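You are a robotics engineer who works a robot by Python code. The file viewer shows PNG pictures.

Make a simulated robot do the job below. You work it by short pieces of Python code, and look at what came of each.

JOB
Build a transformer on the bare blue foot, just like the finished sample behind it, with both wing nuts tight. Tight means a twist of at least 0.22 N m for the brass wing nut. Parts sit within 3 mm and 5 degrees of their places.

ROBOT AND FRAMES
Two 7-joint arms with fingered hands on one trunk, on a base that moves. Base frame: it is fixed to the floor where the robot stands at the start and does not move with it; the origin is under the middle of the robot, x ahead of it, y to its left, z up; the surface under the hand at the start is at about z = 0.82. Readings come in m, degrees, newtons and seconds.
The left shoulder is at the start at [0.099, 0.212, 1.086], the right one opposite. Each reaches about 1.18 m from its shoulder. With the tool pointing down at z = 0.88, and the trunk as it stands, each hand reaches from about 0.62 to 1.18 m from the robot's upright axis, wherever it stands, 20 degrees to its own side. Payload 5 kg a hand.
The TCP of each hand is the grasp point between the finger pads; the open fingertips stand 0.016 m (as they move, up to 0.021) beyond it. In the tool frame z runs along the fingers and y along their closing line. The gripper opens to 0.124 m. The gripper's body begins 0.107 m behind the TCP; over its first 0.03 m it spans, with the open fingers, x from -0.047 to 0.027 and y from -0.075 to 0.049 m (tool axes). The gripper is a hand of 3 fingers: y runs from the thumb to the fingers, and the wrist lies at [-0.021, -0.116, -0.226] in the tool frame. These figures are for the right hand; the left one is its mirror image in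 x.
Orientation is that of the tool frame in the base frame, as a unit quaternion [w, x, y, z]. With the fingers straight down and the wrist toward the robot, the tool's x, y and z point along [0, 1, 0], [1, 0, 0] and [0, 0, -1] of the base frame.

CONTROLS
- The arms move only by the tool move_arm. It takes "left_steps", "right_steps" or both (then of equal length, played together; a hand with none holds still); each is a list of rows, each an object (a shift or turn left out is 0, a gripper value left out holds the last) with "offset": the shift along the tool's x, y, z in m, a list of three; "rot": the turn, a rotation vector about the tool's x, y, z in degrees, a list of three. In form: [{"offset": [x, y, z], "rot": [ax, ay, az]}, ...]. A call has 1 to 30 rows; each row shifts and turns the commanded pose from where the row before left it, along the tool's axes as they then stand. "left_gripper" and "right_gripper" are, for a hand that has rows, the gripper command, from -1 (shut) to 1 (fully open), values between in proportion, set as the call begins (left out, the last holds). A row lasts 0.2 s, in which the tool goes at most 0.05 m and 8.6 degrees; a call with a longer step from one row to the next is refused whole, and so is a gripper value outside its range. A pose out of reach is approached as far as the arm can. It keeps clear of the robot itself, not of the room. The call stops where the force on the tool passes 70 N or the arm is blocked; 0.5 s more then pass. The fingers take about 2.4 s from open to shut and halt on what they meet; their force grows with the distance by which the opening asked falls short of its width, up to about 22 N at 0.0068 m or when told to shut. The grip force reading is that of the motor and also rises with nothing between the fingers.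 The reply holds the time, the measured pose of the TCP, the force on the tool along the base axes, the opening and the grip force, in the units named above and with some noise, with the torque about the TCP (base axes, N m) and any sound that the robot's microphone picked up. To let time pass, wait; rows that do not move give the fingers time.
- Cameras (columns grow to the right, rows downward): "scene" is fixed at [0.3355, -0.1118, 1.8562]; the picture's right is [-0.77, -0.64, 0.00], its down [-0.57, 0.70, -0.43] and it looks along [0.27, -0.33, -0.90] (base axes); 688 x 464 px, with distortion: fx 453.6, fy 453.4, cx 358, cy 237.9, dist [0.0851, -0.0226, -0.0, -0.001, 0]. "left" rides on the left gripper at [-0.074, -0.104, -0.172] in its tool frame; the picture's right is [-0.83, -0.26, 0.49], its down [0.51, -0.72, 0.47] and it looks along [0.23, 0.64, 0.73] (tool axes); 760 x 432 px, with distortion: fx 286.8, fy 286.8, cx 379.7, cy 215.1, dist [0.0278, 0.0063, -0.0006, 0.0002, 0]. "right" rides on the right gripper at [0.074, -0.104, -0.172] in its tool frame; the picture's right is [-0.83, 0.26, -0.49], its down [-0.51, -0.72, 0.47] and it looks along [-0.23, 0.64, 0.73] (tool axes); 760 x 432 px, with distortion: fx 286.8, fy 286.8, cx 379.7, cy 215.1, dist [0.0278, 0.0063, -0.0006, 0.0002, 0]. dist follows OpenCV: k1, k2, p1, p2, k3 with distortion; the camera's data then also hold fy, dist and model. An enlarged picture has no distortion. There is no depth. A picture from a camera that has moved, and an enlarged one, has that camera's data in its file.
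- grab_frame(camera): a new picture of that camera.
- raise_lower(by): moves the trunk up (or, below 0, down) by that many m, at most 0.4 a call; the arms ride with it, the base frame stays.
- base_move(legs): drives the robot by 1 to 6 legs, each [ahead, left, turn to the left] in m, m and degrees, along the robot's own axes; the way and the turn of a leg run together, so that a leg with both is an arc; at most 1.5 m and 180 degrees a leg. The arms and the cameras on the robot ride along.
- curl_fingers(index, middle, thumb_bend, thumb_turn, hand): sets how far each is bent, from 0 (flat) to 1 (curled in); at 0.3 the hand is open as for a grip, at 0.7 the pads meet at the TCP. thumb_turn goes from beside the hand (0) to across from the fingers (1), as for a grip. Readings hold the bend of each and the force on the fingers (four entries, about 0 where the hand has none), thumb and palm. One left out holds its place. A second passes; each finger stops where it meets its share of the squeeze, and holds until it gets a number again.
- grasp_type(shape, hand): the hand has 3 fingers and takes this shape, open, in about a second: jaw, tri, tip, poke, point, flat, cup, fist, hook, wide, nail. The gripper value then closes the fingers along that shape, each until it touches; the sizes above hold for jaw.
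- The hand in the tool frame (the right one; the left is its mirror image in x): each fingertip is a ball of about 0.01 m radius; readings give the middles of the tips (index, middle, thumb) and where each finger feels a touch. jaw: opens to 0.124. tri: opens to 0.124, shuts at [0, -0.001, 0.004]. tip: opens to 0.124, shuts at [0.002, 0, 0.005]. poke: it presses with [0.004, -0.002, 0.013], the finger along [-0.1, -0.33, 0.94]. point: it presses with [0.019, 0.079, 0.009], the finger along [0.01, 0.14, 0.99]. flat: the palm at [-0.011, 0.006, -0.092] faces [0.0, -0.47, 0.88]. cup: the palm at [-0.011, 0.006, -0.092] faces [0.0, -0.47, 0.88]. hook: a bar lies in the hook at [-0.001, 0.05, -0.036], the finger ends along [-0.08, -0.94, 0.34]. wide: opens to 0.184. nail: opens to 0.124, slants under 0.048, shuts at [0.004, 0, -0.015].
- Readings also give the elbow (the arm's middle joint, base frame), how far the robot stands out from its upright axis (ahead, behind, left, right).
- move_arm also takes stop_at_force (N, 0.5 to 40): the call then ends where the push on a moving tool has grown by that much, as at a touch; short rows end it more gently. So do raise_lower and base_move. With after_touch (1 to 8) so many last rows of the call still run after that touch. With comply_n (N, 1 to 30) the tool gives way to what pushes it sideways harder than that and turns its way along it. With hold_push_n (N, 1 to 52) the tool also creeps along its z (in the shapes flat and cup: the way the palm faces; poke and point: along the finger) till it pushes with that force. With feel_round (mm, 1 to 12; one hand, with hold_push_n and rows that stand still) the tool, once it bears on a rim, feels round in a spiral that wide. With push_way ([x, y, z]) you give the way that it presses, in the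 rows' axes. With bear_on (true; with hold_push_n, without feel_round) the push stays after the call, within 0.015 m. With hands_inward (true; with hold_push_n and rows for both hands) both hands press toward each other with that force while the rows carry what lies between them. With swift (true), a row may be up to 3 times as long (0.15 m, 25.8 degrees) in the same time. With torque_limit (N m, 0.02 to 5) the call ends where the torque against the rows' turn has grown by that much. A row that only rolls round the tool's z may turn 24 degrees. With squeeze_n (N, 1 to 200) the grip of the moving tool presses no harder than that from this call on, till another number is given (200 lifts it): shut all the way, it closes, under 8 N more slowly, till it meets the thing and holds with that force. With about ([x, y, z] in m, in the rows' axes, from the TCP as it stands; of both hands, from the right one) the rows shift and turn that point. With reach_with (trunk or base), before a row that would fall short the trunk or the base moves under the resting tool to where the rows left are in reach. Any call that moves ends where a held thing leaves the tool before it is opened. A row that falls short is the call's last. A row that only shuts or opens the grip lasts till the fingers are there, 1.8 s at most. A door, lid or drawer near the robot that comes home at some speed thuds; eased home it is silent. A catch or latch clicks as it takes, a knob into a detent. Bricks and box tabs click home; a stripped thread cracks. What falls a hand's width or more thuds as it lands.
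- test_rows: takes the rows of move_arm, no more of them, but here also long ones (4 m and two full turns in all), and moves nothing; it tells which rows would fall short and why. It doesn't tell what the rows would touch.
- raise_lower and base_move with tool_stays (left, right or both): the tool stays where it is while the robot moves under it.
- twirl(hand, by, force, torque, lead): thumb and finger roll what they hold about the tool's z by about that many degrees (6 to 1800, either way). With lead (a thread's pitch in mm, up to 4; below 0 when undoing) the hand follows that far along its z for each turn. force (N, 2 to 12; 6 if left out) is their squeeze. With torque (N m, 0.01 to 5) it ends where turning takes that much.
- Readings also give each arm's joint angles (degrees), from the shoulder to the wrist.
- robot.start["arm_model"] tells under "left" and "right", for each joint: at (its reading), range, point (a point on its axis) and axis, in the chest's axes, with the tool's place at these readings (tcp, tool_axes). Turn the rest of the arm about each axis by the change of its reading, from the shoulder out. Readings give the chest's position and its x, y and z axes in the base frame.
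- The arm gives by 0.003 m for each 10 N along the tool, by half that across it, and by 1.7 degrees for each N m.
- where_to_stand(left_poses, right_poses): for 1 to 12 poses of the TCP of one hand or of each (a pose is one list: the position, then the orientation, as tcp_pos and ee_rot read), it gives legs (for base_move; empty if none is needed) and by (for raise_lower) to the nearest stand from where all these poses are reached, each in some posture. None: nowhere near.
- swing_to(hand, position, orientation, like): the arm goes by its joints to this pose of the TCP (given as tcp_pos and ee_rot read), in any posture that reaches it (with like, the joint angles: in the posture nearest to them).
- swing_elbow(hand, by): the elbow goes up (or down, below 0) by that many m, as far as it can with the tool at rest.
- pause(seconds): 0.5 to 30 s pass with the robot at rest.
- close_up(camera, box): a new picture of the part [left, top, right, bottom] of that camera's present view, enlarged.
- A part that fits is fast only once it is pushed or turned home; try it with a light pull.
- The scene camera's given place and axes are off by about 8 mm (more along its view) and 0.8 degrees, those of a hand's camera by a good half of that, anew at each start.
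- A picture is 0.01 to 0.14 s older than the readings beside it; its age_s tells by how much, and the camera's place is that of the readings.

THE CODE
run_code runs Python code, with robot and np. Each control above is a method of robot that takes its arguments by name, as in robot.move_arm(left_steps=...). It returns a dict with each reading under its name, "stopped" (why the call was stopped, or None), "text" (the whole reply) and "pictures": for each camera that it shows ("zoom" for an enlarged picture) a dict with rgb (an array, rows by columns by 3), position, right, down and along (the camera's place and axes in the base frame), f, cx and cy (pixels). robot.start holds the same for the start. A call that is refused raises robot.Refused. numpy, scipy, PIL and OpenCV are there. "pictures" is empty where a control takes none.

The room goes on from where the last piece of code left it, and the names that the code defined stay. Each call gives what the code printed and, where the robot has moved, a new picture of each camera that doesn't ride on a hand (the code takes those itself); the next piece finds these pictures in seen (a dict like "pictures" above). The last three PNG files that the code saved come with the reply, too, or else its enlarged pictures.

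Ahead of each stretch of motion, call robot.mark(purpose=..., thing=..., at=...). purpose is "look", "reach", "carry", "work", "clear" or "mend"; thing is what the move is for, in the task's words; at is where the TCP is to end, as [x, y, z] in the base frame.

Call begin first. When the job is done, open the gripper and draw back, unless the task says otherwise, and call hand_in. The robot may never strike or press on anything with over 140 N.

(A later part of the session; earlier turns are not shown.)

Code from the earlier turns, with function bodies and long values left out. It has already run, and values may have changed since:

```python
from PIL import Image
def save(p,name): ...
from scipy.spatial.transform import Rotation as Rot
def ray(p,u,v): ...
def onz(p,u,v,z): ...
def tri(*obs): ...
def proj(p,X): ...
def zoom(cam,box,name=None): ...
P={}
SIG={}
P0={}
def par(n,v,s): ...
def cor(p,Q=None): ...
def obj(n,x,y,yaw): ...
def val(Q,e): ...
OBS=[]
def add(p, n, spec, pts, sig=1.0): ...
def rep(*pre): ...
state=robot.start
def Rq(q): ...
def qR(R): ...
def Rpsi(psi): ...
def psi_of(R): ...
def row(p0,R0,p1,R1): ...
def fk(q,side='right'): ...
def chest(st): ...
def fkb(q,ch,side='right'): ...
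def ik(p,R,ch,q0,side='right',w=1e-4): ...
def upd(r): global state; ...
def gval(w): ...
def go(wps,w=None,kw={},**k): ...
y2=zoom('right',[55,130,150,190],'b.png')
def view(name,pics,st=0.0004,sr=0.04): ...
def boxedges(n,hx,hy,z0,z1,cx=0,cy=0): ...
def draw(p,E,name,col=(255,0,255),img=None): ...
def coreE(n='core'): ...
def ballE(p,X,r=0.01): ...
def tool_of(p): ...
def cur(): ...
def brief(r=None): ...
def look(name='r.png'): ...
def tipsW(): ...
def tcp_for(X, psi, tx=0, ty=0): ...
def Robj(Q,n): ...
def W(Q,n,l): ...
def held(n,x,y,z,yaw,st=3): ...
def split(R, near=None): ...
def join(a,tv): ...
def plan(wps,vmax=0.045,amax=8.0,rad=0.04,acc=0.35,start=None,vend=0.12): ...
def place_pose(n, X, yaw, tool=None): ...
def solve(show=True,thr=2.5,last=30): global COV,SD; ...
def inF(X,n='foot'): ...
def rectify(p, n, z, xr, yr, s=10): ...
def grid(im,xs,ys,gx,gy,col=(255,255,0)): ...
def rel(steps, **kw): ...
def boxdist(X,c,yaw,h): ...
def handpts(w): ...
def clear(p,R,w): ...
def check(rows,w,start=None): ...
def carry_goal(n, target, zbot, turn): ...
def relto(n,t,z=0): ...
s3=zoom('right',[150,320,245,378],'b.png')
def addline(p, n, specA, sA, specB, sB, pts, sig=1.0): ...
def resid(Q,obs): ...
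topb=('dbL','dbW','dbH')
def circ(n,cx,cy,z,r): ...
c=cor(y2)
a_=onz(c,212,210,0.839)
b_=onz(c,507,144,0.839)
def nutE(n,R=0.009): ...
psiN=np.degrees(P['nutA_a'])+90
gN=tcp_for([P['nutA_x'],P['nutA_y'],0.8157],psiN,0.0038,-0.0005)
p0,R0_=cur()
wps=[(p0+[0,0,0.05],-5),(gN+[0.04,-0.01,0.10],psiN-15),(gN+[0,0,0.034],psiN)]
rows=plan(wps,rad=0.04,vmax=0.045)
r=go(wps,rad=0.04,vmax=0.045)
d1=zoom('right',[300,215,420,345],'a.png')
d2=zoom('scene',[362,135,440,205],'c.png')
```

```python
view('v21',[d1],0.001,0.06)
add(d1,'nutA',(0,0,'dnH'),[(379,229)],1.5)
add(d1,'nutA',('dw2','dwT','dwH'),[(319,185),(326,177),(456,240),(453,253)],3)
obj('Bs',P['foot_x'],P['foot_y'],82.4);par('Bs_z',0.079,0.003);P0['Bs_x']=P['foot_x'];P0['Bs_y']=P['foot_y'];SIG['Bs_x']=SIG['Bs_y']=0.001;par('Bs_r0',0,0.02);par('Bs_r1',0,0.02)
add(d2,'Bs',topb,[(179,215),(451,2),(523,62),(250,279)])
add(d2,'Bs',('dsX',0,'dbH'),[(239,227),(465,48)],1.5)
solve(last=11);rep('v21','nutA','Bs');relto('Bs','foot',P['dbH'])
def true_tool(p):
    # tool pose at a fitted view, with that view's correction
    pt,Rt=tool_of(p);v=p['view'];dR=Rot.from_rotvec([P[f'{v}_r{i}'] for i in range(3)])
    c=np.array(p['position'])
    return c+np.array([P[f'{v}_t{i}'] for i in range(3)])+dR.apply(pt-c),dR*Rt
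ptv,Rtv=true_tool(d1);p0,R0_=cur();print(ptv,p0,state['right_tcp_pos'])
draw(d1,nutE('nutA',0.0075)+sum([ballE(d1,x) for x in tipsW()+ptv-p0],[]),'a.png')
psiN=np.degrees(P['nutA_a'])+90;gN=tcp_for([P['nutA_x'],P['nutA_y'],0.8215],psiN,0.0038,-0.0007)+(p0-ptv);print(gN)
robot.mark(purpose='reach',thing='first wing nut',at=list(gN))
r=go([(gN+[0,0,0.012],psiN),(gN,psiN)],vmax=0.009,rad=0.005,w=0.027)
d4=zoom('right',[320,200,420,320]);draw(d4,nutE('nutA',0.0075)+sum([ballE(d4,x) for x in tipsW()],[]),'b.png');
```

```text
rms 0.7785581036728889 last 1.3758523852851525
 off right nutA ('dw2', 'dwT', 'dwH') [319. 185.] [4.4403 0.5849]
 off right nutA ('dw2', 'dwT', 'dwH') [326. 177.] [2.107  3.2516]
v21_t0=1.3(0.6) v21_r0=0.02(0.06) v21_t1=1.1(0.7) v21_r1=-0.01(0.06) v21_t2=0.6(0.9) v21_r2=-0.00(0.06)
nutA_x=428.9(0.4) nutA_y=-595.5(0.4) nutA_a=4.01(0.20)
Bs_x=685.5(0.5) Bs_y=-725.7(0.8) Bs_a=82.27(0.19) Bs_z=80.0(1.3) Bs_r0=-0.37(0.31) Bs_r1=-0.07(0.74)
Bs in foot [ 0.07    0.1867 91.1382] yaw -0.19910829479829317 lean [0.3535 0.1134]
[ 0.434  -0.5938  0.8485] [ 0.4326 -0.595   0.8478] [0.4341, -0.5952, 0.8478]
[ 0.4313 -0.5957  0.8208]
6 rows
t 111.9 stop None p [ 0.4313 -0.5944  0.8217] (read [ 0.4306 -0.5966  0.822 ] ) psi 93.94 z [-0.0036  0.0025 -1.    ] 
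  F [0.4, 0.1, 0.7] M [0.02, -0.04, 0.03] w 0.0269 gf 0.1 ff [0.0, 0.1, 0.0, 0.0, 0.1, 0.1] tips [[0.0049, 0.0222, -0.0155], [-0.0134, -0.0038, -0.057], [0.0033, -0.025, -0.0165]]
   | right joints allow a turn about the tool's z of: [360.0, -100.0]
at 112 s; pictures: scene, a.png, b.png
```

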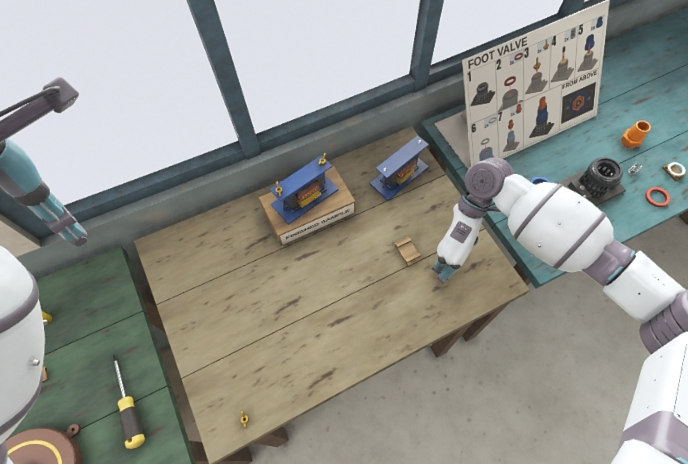

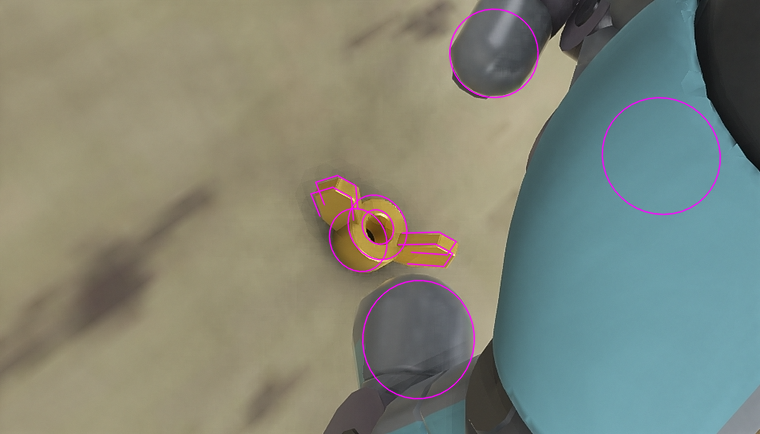

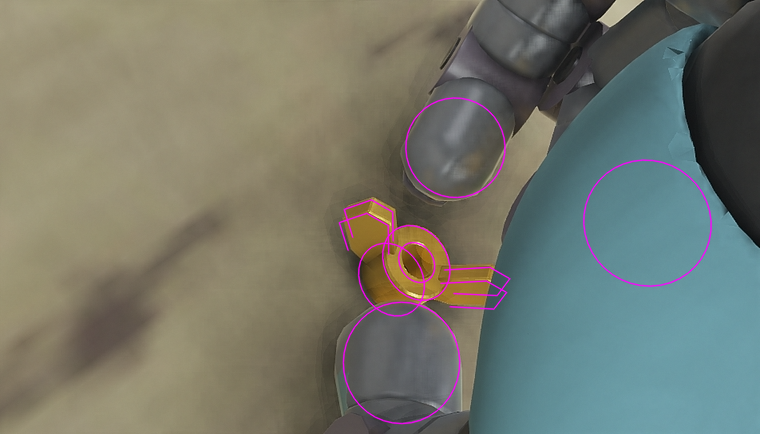

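```python
r=rel([(0.0014,0,-0.002),(0,0,-0.002),(0,0,-0.002),(0,0,-0.002)],stop_at_force=2.5)
r=upd(robot.move_arm(right_steps=[{}]*5,right_gripper=-1,squeeze_n=6,hold_push_n=3));brief(r)
d5=zoom('right',[320,195,430,315]);draw(d5,nutE('nutA',0.0075),'b.png');save(d5,'a.png')
```

```text
t 113.6 stop stopped in row 4 (right hand): the force on the tool changed by as much as was asked; the commanded pose now lies on the row's line, as far along as the tool got p [ 0.4319 -0.5927  0.8146] (read [ 0.4318 -0.5947  0.8157] ) psi 94.04 z [-0.0044  0.0036 -1.    ] 
  F [-0.3, 0.4, 0.9] M [-0.03, 0.03, -0.01] w 0.0282 gf 0.0 ff [0.6, 0.1, 0.1, 0.1, 0.0, 0.0] tips [[0.0038, 0.0227, -0.0148], [-0.0134, -0.0038, -0.057], [0.0033, -0.025, -0.0165]]
   | right_touch: [[0.009, 0.0179, -0.0046], -, -]
   | right joints allow a turn about the tool's z of: [360.0, -100.0]
   | stopped in row 4 (right hand): the force on the tool changed by as much as was asked; the commanded pose now lies on the row's line, as far along as the tool got
t 116.3 stop None p [ 0.4323 -0.5941  0.815 ] (read [ 0.4326 -0.5958  0.8158] ) psi 94.02 z [-0.0056  0.0003 -1.    ] 
  F [0.3, -0.3, 2.4] M [0.0, 0.0, 0.0] w 0.0094 gf 6.0 ff [6.9, 0.1, 0.0, 0.0, 5.5, 0.1] tips [[0.0059, 0.0116, -0.0151], [-0.0122, -0.0047, -0.0704], [0.0027, -0.0175, -0.0172]]
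   | right_mean force: [0.39, 0.15, 2.86]
   | right_touch: [[0.006, 0.0056, -0.011], -, [0.0033, -0.0103, -0.0148]]
   | right joints allow a turn about the tool's z of: [360.0, -100.0]
at 116 s; pictures: scene, b.png, a.png
```

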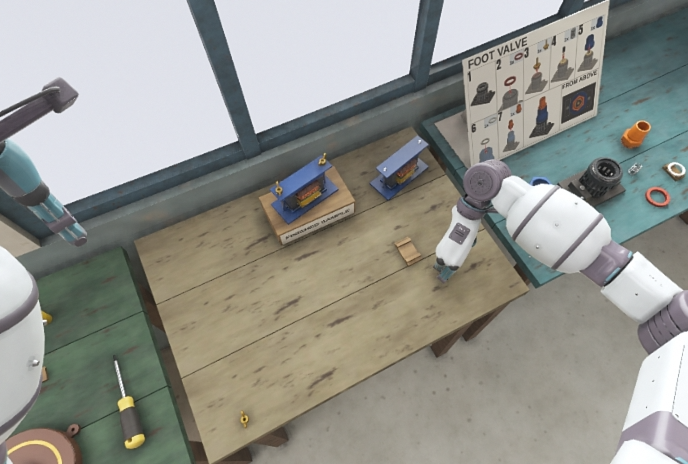

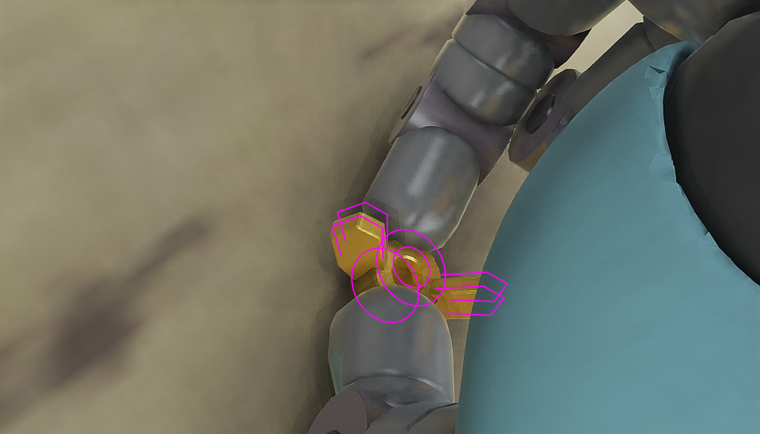

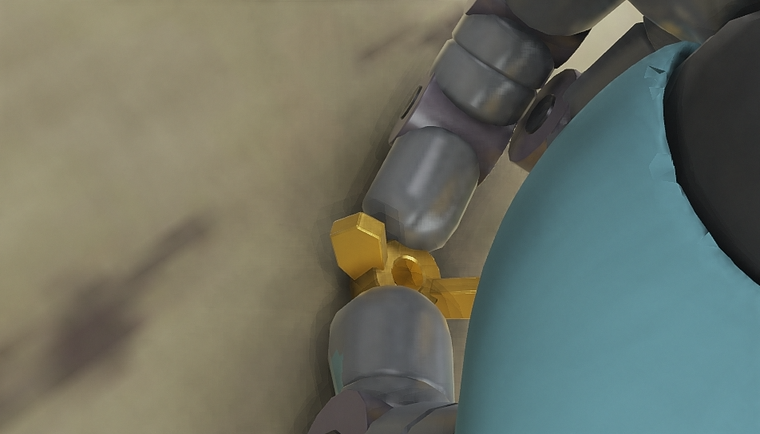

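```python
sA=W(P,'foot',(P['dsX'],0,P['dsH']));sB=W(P,'foot',(-P['dsX'],0,P['dsH']));print(sA,sB)
robot.mark(purpose='carry',thing='first wing nut',at=[sA[0],sA[1],0.912])
r=rel([(0,0,0.003),(0,0,0.005),(0,0,0.007),(0,0,0.006),(0,0,0.003)])
d6=zoom('right',[320,195,430,315],'a.png')
```

```text
[ 0.6937 -0.6644  0.9179] [ 0.6775 -0.7871  0.9179]
t 117.6 stop None p [ 0.4311 -0.5938  0.8373] (read [ 0.4324 -0.5951  0.8386] ) psi 94.07 z [-0.0043  0.001  -1.    ] 
  F [0.5, -0.1, -0.7] M [0.02, -0.01, 0.01] w 0.009 gf 5.7 ff [4.8, 0.0, 0.1, 0.0, 4.5, 0.1] tips [[0.005, 0.0121, -0.0136], [-0.0122, -0.0047, -0.0704], [0.0027, -0.0175, -0.0172]]
   | right_touch: [[0.0037, 0.005, -0.0144], -, [0.0028, -0.01, -0.0134]]
   | right joints allow a turn about the tool's z of: [360.0, -100.0]
at 118 s; pictures: scene, a.png
```

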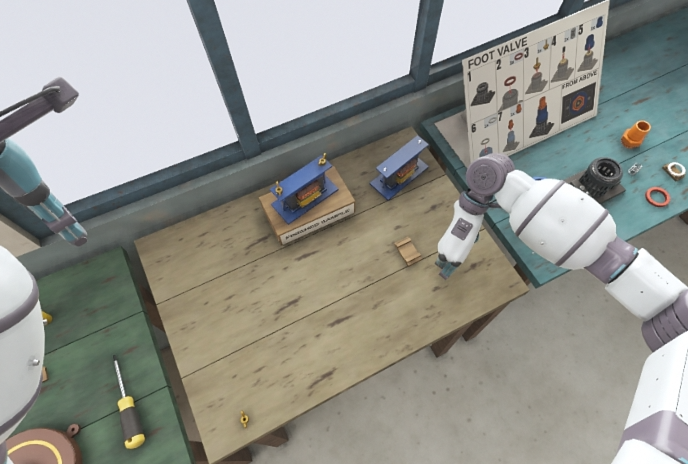

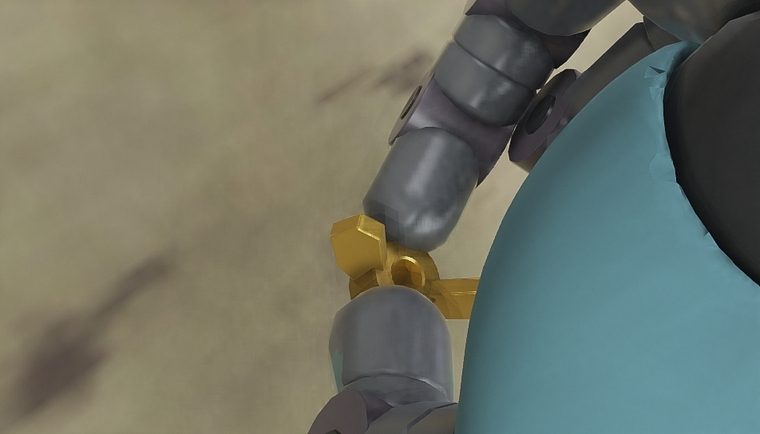

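```python
NO=np.array([0.0038,-0.0025])
def spin_rows(deg,n,off,dz=0,ease=True):
    # rows that turn the tool about its z through the point off (tool x,y); deg>0 is clockwise from above
    w=np.ones(n)
    if ease and n>=6: w[0]=0.5;w[-1]=0.5
    w=w/w.sum();rows=[];o=np.array([off[0],off[1],0])
    for k in w:
        a=deg*k;d=o-Rot.from_euler('z',a,degrees=True).apply(o)
        rows.append(dict(offset=[float(d[0]),float(d[1]),float(dz*k)],rot=[0,0,float(a)]))
    return rows
p0,R0_=cur()
for s in (sA,sB):
  for ps in (90,70,50,30):
    pt=tcp_for([s[0],s[1],0.912],ps,*NO)
    rows=[row(p0,R0_,p0+[0,0,0.1],R0_),row(p0+[0,0,0.1],R0_,pt,Rpsi(ps))]+spin_rows(200,12,NO)
    print(ps,robot.test_rows(right_steps=rows)['text'].split('\n')[0][:150],check(rows[2:],0.06,start=(pt,Rpsi(ps))))
```

```text
90 every row is in reach {'box': 0.049, 'smp': 0.046, 'wall': 0.102, 'poster': 0.097}
70 every row is in reach {'box': 0.052, 'smp': 0.04, 'wall': 0.087, 'poster': 0.103}
50 every row is in reach {'box': 0.054, 'smp': 0.04, 'wall': 0.067, 'poster': 0.128}
30 every row is in reach {'box': 0.058, 'smp': 0.041, 'wall': 0.06, 'poster': 0.162}
90 right hand would fall short: row 2, 3, 4 (row 2: the arm is stretched; short by 0.034 m and 0.0 degrees; another posture of the arm reaches the last p {'box': 0.163, 'smp': 0.118, 'wall': 0.069, 'poster': 0.004}
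70 right hand would fall short: row 2 (row 2: the arm is stretched; short by 0.008 m and 1.0 degrees; another posture of the arm reaches the last pose; w {'box': 0.166, 'smp': 0.117, 'wall': 0.054, 'poster': 0.019}
50 every row is in reach {'box': 0.169, 'smp': 0.117, 'wall': 0.033, 'poster': 0.035}
30 every row is in reach {'box': 0.171, 'smp': 0.116, 'wall': 0.027, 'poster': 0.051}
at 118 s; pictures: scene
```

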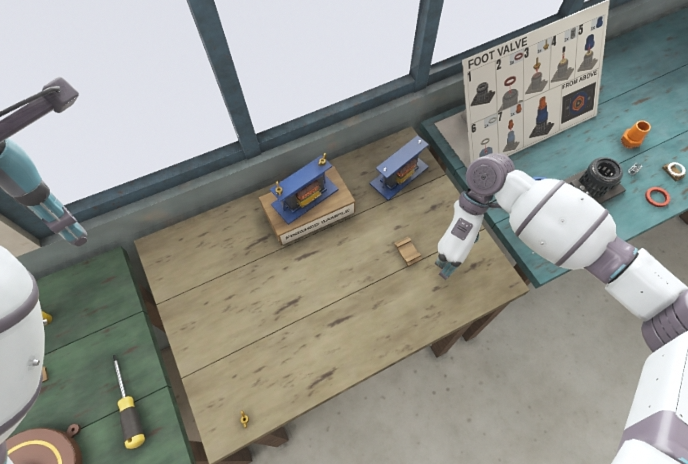

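```python
psi0=58
pt=tcp_for([sA[0],sA[1],sA[2]+0.0065-0.0045],psi0,*NO);print(pt)
wps=[(p0+[0.02,0,0.075],90),(pt+[-0.03,0.005,0.035],psi0+4),(pt+[0,0,0.02],psi0),(pt,psi0)]
robot.mark(purpose='carry',thing='first wing nut',at=list(pt-[0,0,0.008]))
r=go(wps,rad=0.04,vmax=0.036,acc=0.25)
d7=zoom('right',[320,195,430,325],'a.png')
d8=zoom('scene',[366,148,406,188],'b.png')
d9=zoom('right',[200,150,480,432],'c.png')
```

```text
[ 0.6983 -0.6642  0.9199]
14 rows
t 120.8 stop None p [ 0.7004 -0.6664  0.9191] (read [ 0.7001 -0.6658  0.9197] ) psi 58.32 z [ 0.0013 -0.004  -1.    ] 
  F [-0.7, 0.0, -0.2] M [-0.02, 0.01, 0.01] w 0.0089 gf 5.8 ff [4.5, 0.1, 0.0, 0.1, 4.2, 0.0] tips [[0.005, 0.0121, -0.0136], [-0.013, -0.0025, -0.0715], [0.0027, -0.0175, -0.0172]]
   | right_touch: [[0.0037, 0.0052, -0.0129], -, [0.0028, -0.0095, -0.0144]]
   | right joints allow a turn about the tool's z of: [160.0, -100.0]
at 121 s; pictures: scene, a.png, b.png, c.png
```

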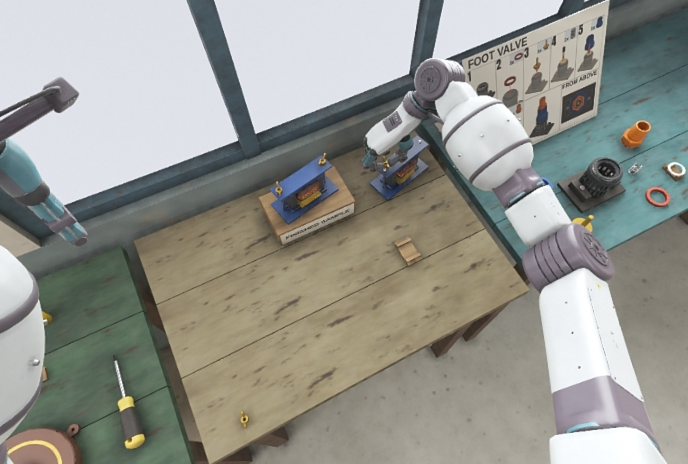

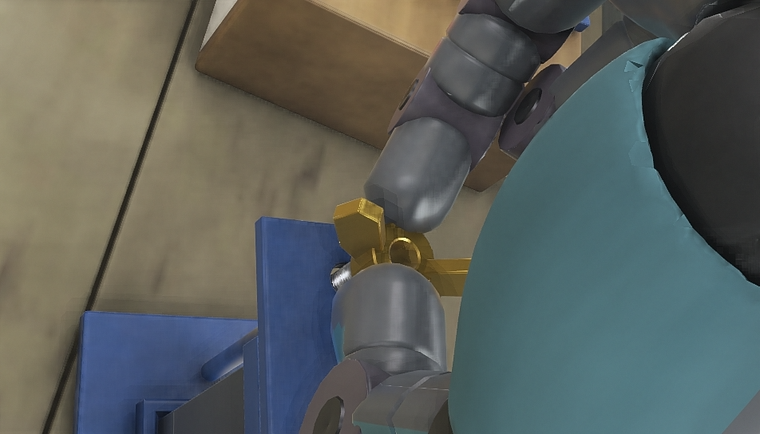

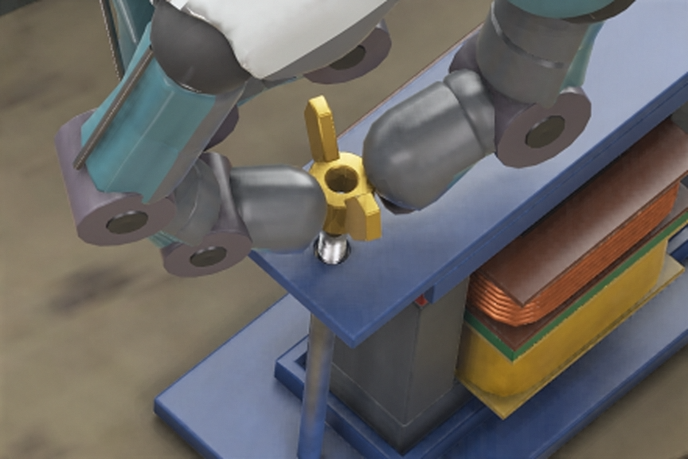

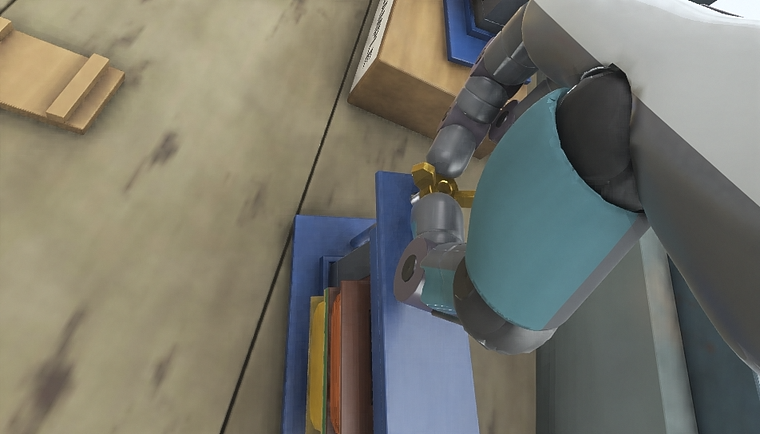

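```python
def bright(p,name,k=1.3): Image.fromarray(np.clip(p['rgb']*k,0,255).astype(np.uint8)).save(name)
d10=zoom('right',[335,245,405,290]);bright(d10,'a.png')
d11=zoom('scene',[374,154,398,180]);bright(d11,'b.png',1.15)
```

```text
at 121 s; pictures: a.png, b.png
```

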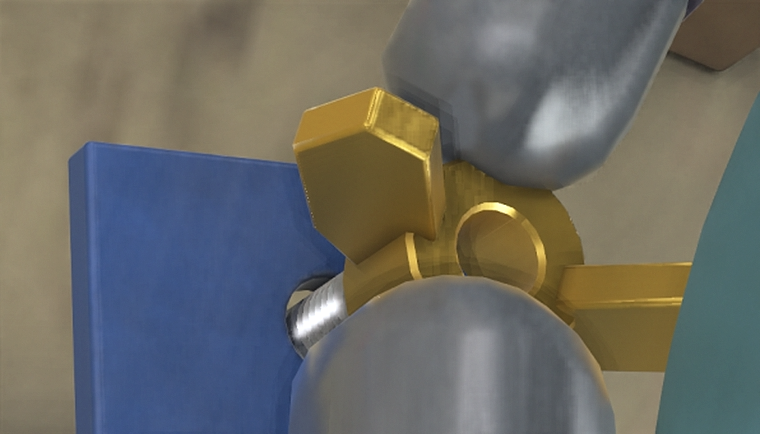

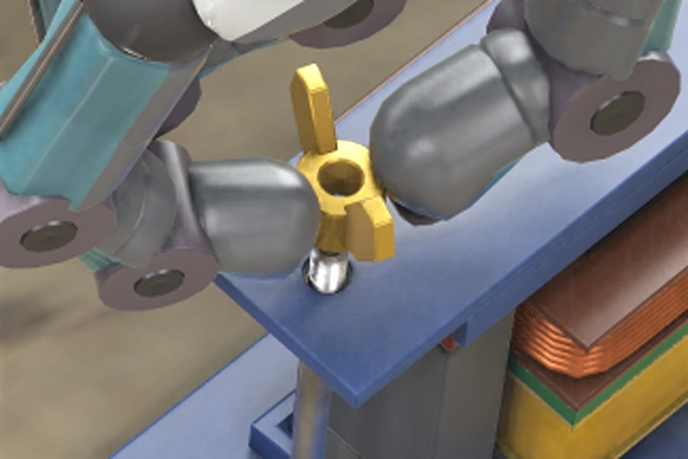

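```python
view('v22',[d7,d9,d10],0.001,0.06)
add(d10,'Bs',topb,[(89,142)],2)
add(d7,'Bs',topb,[(262,217)])
add(d7,'foot',('dfL','dfW','dfT'),[(84,311)])
add(d7,'foot',('dpL','dpW','dpH'),[(143,400)])
addline(d9,'Bs',topb,(1,1),topb,(-1,1),[(389,430)])
add(d11,'Bs',topb,[(357,400)],2)
add(d8,'Bs',topb,[(353,341)],1.5)
add(d8,'foot',('dfL','dfW','dfT'),[(155,399)],1.5)
add(d11,'Bs',('dsX',0,'dbH'),[(328,273)],2.5)
held('hn',sA[0]+0.002,sA[1]-0.002,0.9236,58+90,8)
add(d10,'hn',(0,0,'dnH'),[(501,253)],2)
add(d10,'hn',('dw2','dwT','dwH'),[(379,88),(367,128)],3)
add(d10,'hn',('dw1','dwT','dwH'),[(438,119),(427,157)],3)
add(d10,'hn',('dw3','dwT','dwh'),[(304,111),(294,148)],4)
add(d11,'hn',(0,0,'dnH'),[(341,178)],1.5)
add(d11,'hn',('dw2','dwT','dwH'),[(297,68),(316,64),(375,261),(395,258)],2.5)
solve(last=22,thr=2);rep('v22','hn')
def nutrel(n,sx):
    s=W(P,'foot',(sx*P['dsX'],0,P['dsH']));print('bottom-stud',(W(P,n,(0,0,0))-s)*1000,'top-stud',(W(P,n,(0,0,P['dnH']))-s)*1000,'axis',Robj(P,n)[:,2],'yaw',np.degrees(P[n+'_a']))
nutrel('hn',1)
E=nutE('hn',0.0075)+circ('foot',P['dsX'],0,P['dsH'],0.003)+circ('foot',P['dsX'],0,0.091,0.003)
draw(d10,E,'a.png');draw(d11,E,'b.png')
ptv,Rtv=true_tool(d10);print('in tool',Rtv.inv().apply(W(P,'hn',(0,0,0))-ptv),Rtv.inv().apply(Robj(P,'hn')[:,2]))
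```

```text
rms 0.9778284171723468 last 3.263299234309234
 off right hn (0, 0, 'dnH') [501. 253.] [2.0123 1.3966]
 off right hn ('dw2', 'dwT', 'dwH') [379.  88.] [-4.7557 10.9786]
 off right hn ('dw2', 'dwT', 'dwH') [367. 128.] [-0.7557 -2.3547]
 off scene hn ('dw2', 'dwT', 'dwH') [375. 261.] [ -1.8113 -11.5483]
 off scene hn ('dw2', 'dwT', 'dwH') [395. 258.] [ -2.4843 -12.5534]
v22_t0=-0.9(0.5) v22_r0=0.01(0.06) v22_t1=0.8(0.5) v22_r1=-0.02(0.06) v22_t2=-0.7(0.7) v22_r2=-0.01(0.06)
hn_x=694.9(0.5) hn_y=-666.8(0.5) hn_a=148.95(0.82) hn_z=103.5(0.6) hn_r0=-1.48(1.32) hn_r1=-0.50(0.97)
bottom-stud [ 1.06   -2.4504  5.285 ] top-stud [ 0.9732 -2.1924 15.2499] axis [-0.0087  0.0259  0.9996] yaw 148.94802678487358
in tool [ 0.0033 -0.0036 -0.0048] [ 0.0176  0.015  -0.9997]
at 121 s; pictures: a.png, b.png
```

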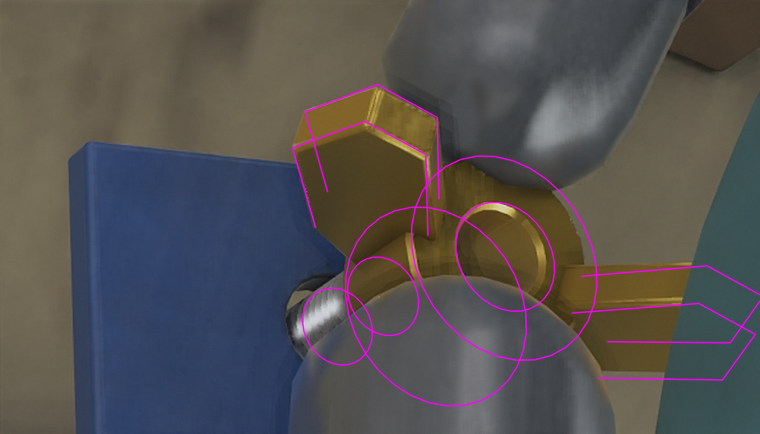

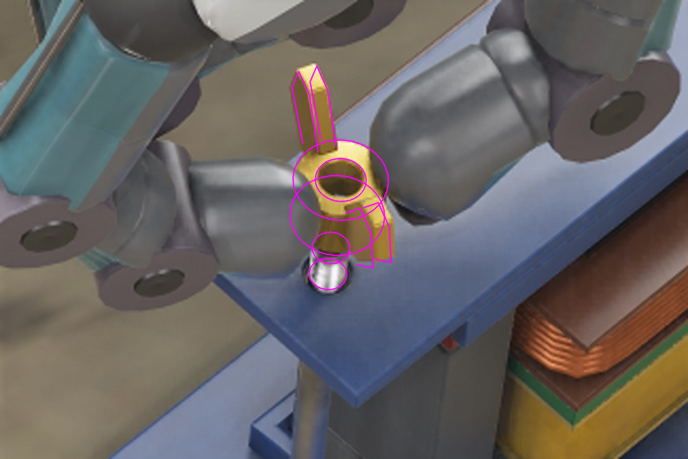

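```python
for o in OBS:
    if o['p'] is d11 and o['n']=='hn' and o['uv'][1]>250: o['spec']=('dw3','dwT','dwh')
OBS[:]=[o for o in OBS if not (o['p'] is d10 and tuple(o['uv'])==(379,88))]
solve(last=14,thr=2);nutrel('hn',1)
sA=W(P,'foot',(P['dsX'],0,P['dsH']))
d=sA-W(P,'hn',(0,0,0.002));print(d)
robot.mark(purpose='carry',thing='first wing nut',at=list(cur()[0]+[d[0],d[1],-0.007]))
r=rel([(d[0]*0.6,d[1]*0.6,-0.0005),(d[0]*0.4,d[1]*0.4,-0.001),(0,0,-0.0012)])
e1=zoom('right',[335,245,405,290]);bright(e1,'a.png')
e2=zoom('scene',[374,154,398,180]);bright(e2,'b.png',1.15)
```

```text
rms 0.7737007407170907 last 0.3999775445453194
bottom-stud [ 0.8029 -1.9427  5.8732] top-stud [ 0.7941 -2.1412 15.7747] axis [-0.0009 -0.02    0.9998] yaw 150.3646413116514
[-0.0008  0.002  -0.0079]
t 121.7 stop None p [ 0.6994 -0.6619  0.9153] (read [ 0.6992 -0.6637  0.9165] ) psi 58.35 z [ 0.0018 -0.0034 -1.    ] 
  F [0.6, 0.4, 0.2] M [0.01, -0.01, -0.01] w 0.0089 gf 6.5 ff [4.5, 0.0, 0.0, 0.0, 4.3, 0.0] tips [[0.005, 0.0121, -0.0136], [-0.013, -0.0025, -0.0715], [0.0027, -0.0175, -0.0172]]
   | right_touch: [[0.0041, 0.0047, -0.0127], -, [0.0035, -0.0108, -0.0145]]
   | right joints allow a turn about the tool's z of: [160.0, -100.0]
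at 122 s; pictures: scene, a.png, b.png
```

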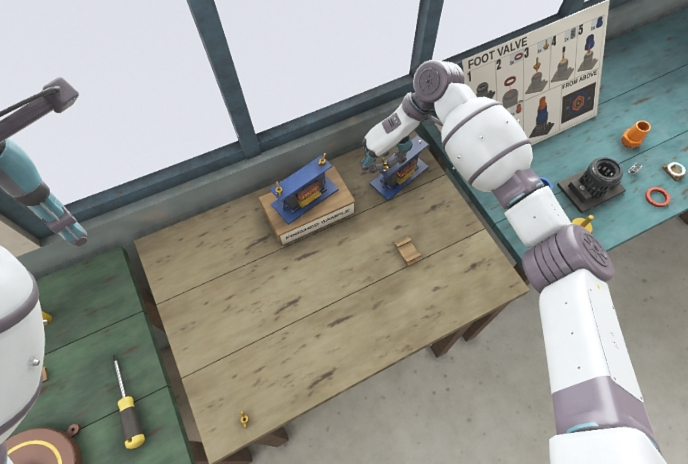

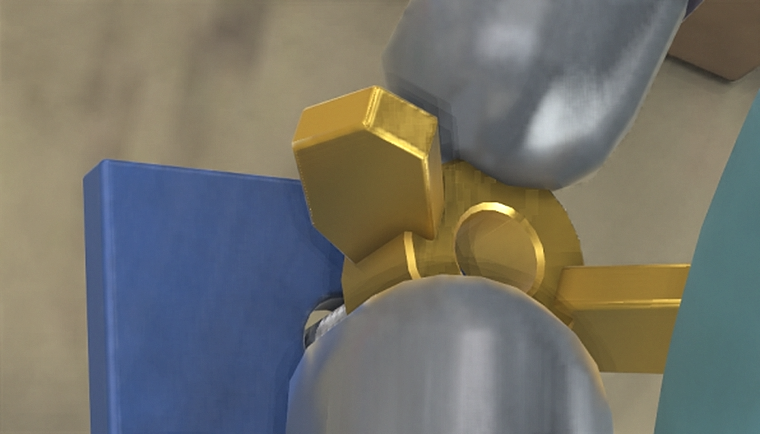

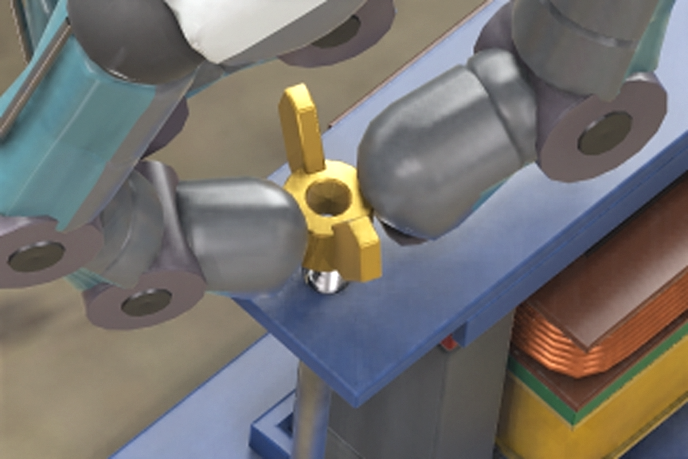

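```python
e3=zoom('right',[320,195,430,325],'a.png')
view('v23',[e1,e3],0.0015,0.06)
add(e1,'Bs',topb,[(104,159)],2)
add(e1,'Bs',('dbL','dbW','dbH-dbT'),[(84,177)],3)
add(d10,'Bs',('dbL','dbW','dbH-dbT'),[(69,160)],3)
held('hn2',sA[0],sA[1],0.921,150,3)
add(e1,'hn2',(0,0,'dnH'),[(499,253)],2)
def adds(p,n,spec,lst,sig=1.0):
    for s,uv in lst: OBS.append(dict(p=p,n=n,spec=spec,s=s,uv=np.array(uv,float),sig=sig))
for o in OBS:
    if o['n']=='hn': print(o['p']['cam'],o['spec'],o['s'],o['uv'])
```

```text
right (0, 0, 'dnH') (1, 1) [501. 253.]
right ('dw2', 'dwT', 'dwH') (1, 1) [367. 128.]
right ('dw1', 'dwT', 'dwH') (1, -1) [438. 119.]
right ('dw1', 'dwT', 'dwH') (1, 1) [427. 157.]
right ('dw3', 'dwT', 'dwh') (1, -1) [304. 111.]
right ('dw3', 'dwT', 'dwh') (1, 1) [294. 148.]
scene (0, 0, 'dnH') (1, 1) [341. 178.]
scene ('dw2', 'dwT', 'dwH') (-1, -1) [297.  68.]
scene ('dw2', 'dwT', 'dwH') (-1, 1) [316.  64.]
scene ('dw3', 'dwT', 'dwh') (1, -1) [375. 261.]
scene ('dw3', 'dwT', 'dwh') (1, 1) [395. 258.]
at 122 s; pictures: a.png
```

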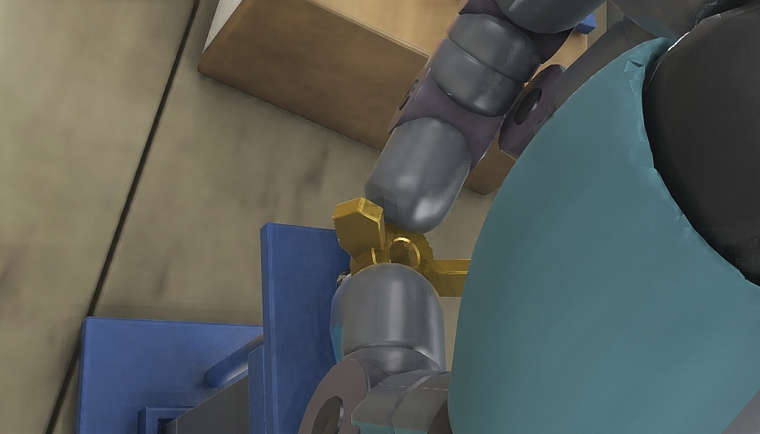

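```python
W2=('dw2','dwT','dwH');W1=('dw1','dwT','dwH');W3=('dw3','dwT','dwh')
adds(e1,'hn2',W2,[((1,1),(365,127)),((1,-1),(377,86))],3)
adds(e1,'hn2',W1,[((1,-1),(436,118)),((1,1),(425,156))],3)
adds(e1,'hn2',W3,[((1,-1),(303,109)),((1,1),(293,146))],4)
add(e2,'hn2',(0,0,'dnH'),[(328,197)],1.5)
adds(e2,'hn2',W2,[((-1,-1),(284,87)),((-1,1),(303,83))],2.5)
adds(e2,'hn2',W3,[((1,-1),(362,280)),((1,1),(382,277))],2.5)
add(e3,'Bs',topb,[(269,223)])
add(e3,'foot',('dfL','dfW','dfT'),[(87,317)])
add(e3,'foot',('dpL','dpW','dpH'),[(145,406)])
solve(last=18,thr=2);rep('v23');nutrel('hn2',1)
```

```text
rms 0.7674045487573328 last 0.4561557389210443
v23_t0=0.3(0.5) v23_r0=-0.01(0.06) v23_t1=-1.5(0.5) v23_r1=-0.01(0.06) v23_t2=1.3(0.7) v23_r2=0.00(0.06)
bottom-stud [1.2595 0.3958 2.9975] top-stud [ 1.2379  0.2758 12.8527] axis [-0.0022 -0.0122  0.9999] yaw 150.25714197522078
at 122 s; pictures: none, as the robot has not moved
```

```python
r=rel([(-0.0011,-0.0003,-0.0005),(0,0,-0.001),(0,0,-0.0012),(0,0,-0.0012),(0,0,-0.0012),(0,0,-0.0012),(0,0,-0.0012)],stop_at_force=2.5)
e4=zoom('right',[335,245,405,290]);bright(e4,'a.png')
e5=zoom('scene',[374,154,398,180]);bright(e5,'b.png',1.15)
e6=zoom('right',[320,195,430,325],'c.png')
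```

```text
t 123.8 stop stopped in row 7 (right hand): the force on the tool changed by as much as was asked; the commanded pose now lies on the row's line, as far along as the tool got p [ 0.6978 -0.663   0.9119] (read [ 0.6974 -0.6645  0.9119] ) psi 58.27 z [ 0.0018 -0.0037 -1.    ] 
  F [0.2, -0.5, 1.2] M [0.0, 0.01, 0.0] w 0.0082 gf 6.3 ff [5.8, 0.1, 0.0, 0.0, 5.6, 0.0] tips [[0.005, 0.0121, -0.0136], [-0.013, -0.0025, -0.0715], [0.0041, -0.0179, -0.0169]]
   | right_touch: [[0.0038, 0.0053, -0.0119], -, [0.0017, -0.0105, -0.0138]]
   | right joints allow a turn about the tool's z of: [160.0, -100.0]
   | stopped in row 7 (right hand): the force on the tool changed by as much as was asked; the commanded pose now lies on the row's line, as far along as the tool got
at 124 s; pictures: scene, a.png, b.png, c.png
```

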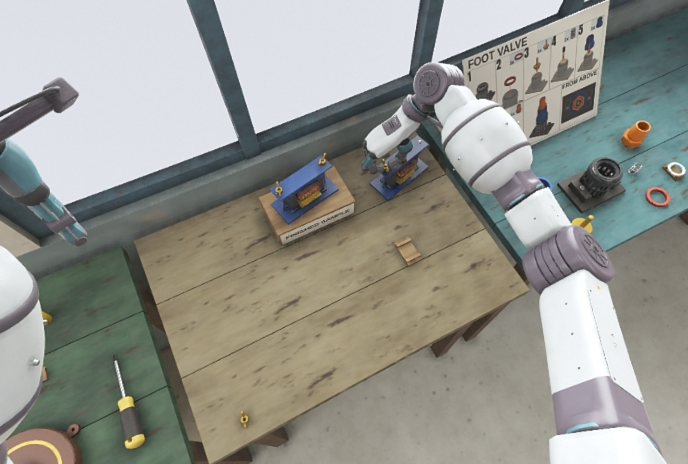

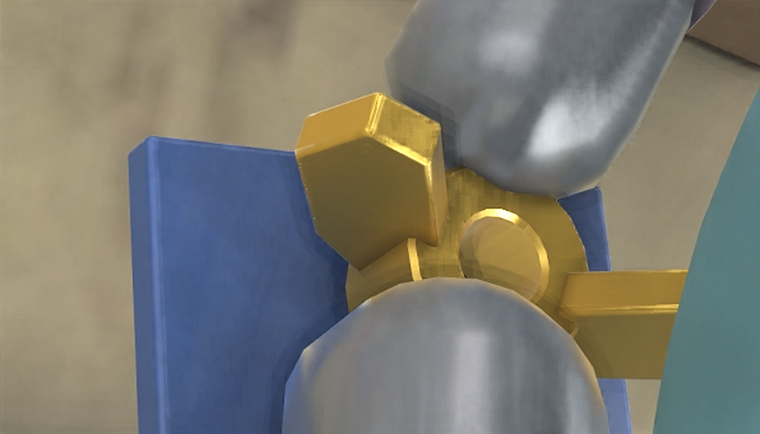

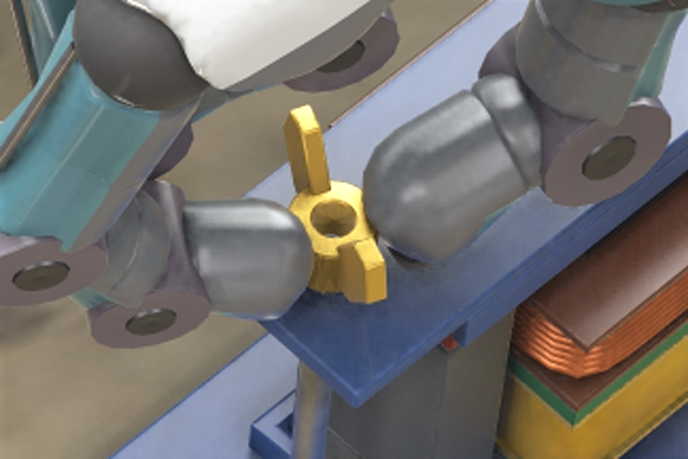

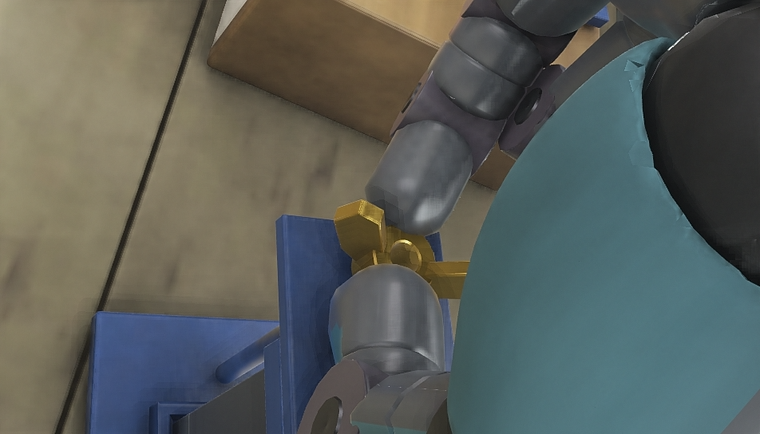

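```python
view('v24',[e4,e6],0.0015,0.06)
add(e4,'Bs',topb,[(151,136),(599,187)],2)
add(e4,'Bs',('dbL','dbW','dbH-dbT'),[(129,153)],3)
held('hn3',sA[0],sA[1],0.917,150,3)
add(e4,'hn3',(0,0,'dnH'),[(504,259)],2)
adds(e4,'hn3',W2,[((1,1),(368,134)),((1,-1),(379,92))],3)
adds(e4,'hn3',W1,[((1,-1),(440,123)),((1,1),(429,162))],3)
adds(e4,'hn3',W3,[((1,-1),(305,116)),((1,1),(295,153))],4)
add(e5,'hn3',(0,0,'dnH'),[(333,218)],1.5)
adds(e5,'hn3',W2,[((-1,-1),(290,109)),((-1,1),(309,105))],2.5)
adds(e5,'hn3',W3,[((1,-1),(367,302)),((1,1),(387,299))],2.5)
add(e6,'Bs',topb,[(284,214)])
add(e6,'foot',('dfL','dfW','dfT'),[(96,311)])
add(e6,'foot',('dpL','dpW','dpH'),[(156,402)])
solve(last=18,thr=2);rep('v24','Bs','dsH');nutrel('hn3',1)
ptv,Rtv=true_tool(e4);print('in tool',Rtv.inv().apply(W(P,'hn3',(0,0,0))-ptv),'stud in tool',Rtv.inv().apply(W(P,'foot',(P['dsX'],0,P['dsH']))-ptv),ptv)
```

```text
rms 0.7604747410748234 last 0.39811075628782394
v24_t0=0.7(0.5) v24_r0=-0.01(0.06) v24_t1=-0.2(0.5) v24_r1=-0.02(0.06) v24_t2=-0.6(0.6) v24_r2=0.00(0.06)
Bs_x=685.5(0.4) Bs_y=-725.7(0.4) Bs_a=82.30(0.13) Bs_z=80.0(0.5) Bs_r0=-0.38(0.22) Bs_r1=0.25(0.42)
dsH=98.2(0.4)
bottom-stud [ 0.2079 -0.0395 -2.0877] top-stud [ 0.1201 -0.1018  7.7584] axis [-0.0089 -0.0063  0.9999] yaw 150.2441585794087
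in tool [ 0.0033 -0.0033 -0.0045] stud in tool [ 0.0034 -0.0034 -0.0066] [ 0.6985 -0.6632  0.9113]
at 124 s; pictures: none, as the robot has not moved
```

```python
NO=np.array([0.0034,-0.0032])
rows=spin_rows(185,14,NO)
print(robot.test_rows(right_steps=rows)['text'].split('\n')[0],check(rows,0.05))
robot.mark(purpose='work',thing='first wing nut',at=list(cur()[0]))
r=upd(robot.move_arm(right_steps=rows,hold_push_n=2.5,torque_limit=0.15));brief(r);print(r['right_joint angles'],r['right_elbow'])
e7=zoom('right',[335,245,405,290]);bright(e7,'a.png')
e8=zoom('scene',[374,154,398,180]);bright(e8,'b.png',1.15)
e9=zoom('right',[270,175,430,345],'c.png')
```

```text
every row is in reach {'box': 0.056, 'smp': 0.041, 'wall': 0.092, 'poster': 0.116}
t 127.2 stop stopped in row 14 (right hand): the held thing left the tool; the commanded pose is now the measured one p [ 0.6987 -0.6662  0.924 ] (read [ 0.7023 -0.6668  0.924 ] ) psi -118.90 z [ 0.0573  0.0222 -0.9981] 
  F [1.0, 0.5, 2.1] M [-0.01, -0.03, 0.0] w 0.0026 gf 6.1 ff [2.5, 0.0, 0.1, 0.0, 3.6, 0.1] tips [[0.0053, 0.0075, -0.0152], [-0.0129, -0.0034, -0.0707], [0.0024, -0.0128, -0.0171]]
   | right_touch: [[0.001, 0.0007, -0.0087], -, [0.007, -0.0058, -0.0099]]
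   | right joints allow a turn about the tool's z of: [60.0, -270.0]
   | stopped in row 14 (right hand): the held thing left the tool; the commanded pose is now the measured one
[76.4, 59.7, -50.3, 77.5, 42.1, -112.1, 124.3] [0.2864, -0.6116, 1.1456]
at 127 s; pictures: scene, a.png, b.png, c.png
```

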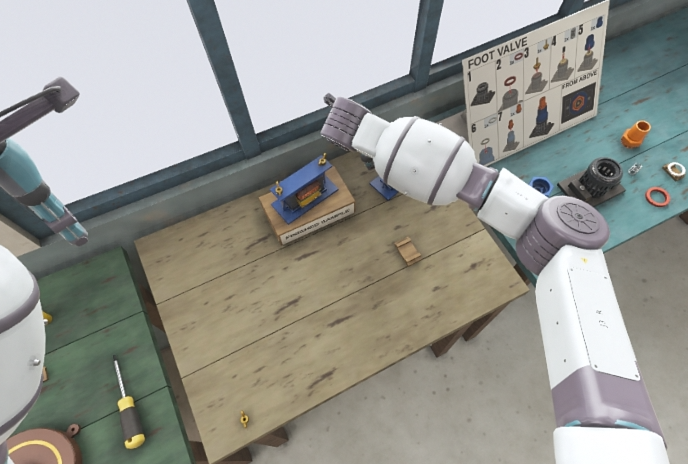

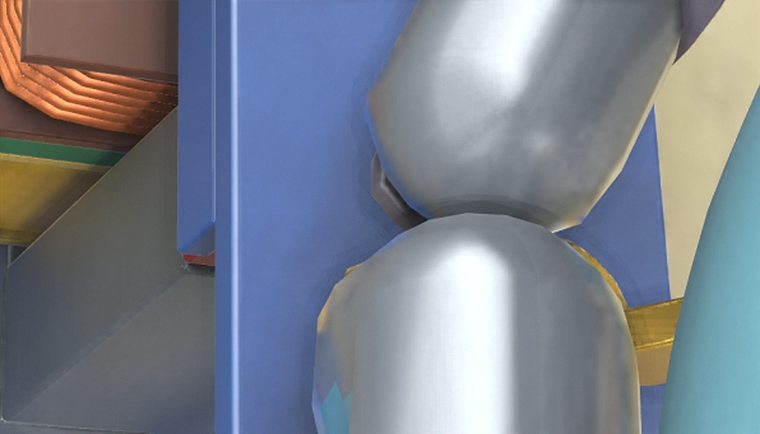

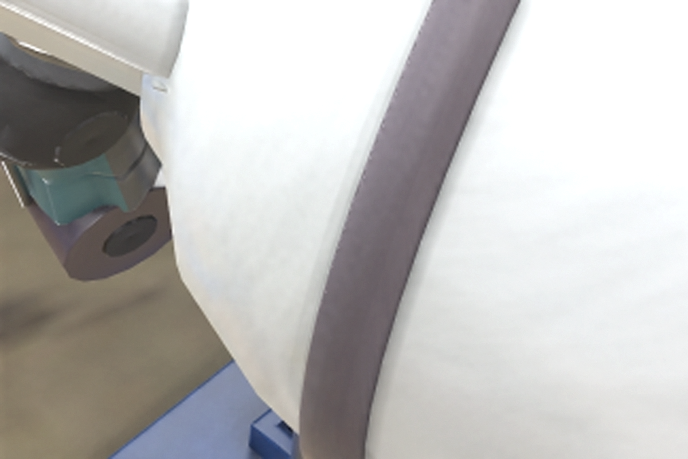

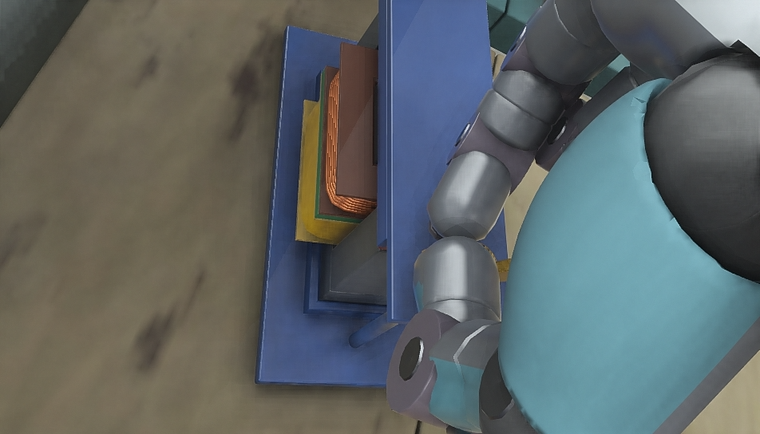

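```python
robot.mark(purpose='mend',thing='first wing nut',at=list(cur()[0]+[0,0,0.002]))
r=rel([(0,0,0.001),(0,0,0.001),(0,0,0),(0,0,0)],right_gripper=gval(0.046))
f1=zoom('right',[335,250,415,315]);bright(f1,'a.png')
f2=zoom('right',[270,175,430,345],'c.png')
```

```text
t 128.5 stop None p [ 0.7017 -0.6665  0.9254] (read [ 0.7018 -0.6665  0.925 ] ) psi -118.84 z [ 0.0578  0.0243 -0.998 ] 
  F [0.0, 0.5, 0.0] M [0.02, 0.0, 0.01] w 0.0357 gf 0.0 ff [0.1, 0.0, 0.0, 0.1, 0.0, 0.0] tips [[0.0039, 0.0283, -0.014], [-0.0133, -0.0057, -0.0598], [0.0031, -0.0277, -0.0178]]
   | right_mean force: [0.13, -0.08, 0.26]
   | right joints allow a turn about the tool's z of: [50.0, -270.0]
at 129 s; pictures: scene, a.png, c.png
```

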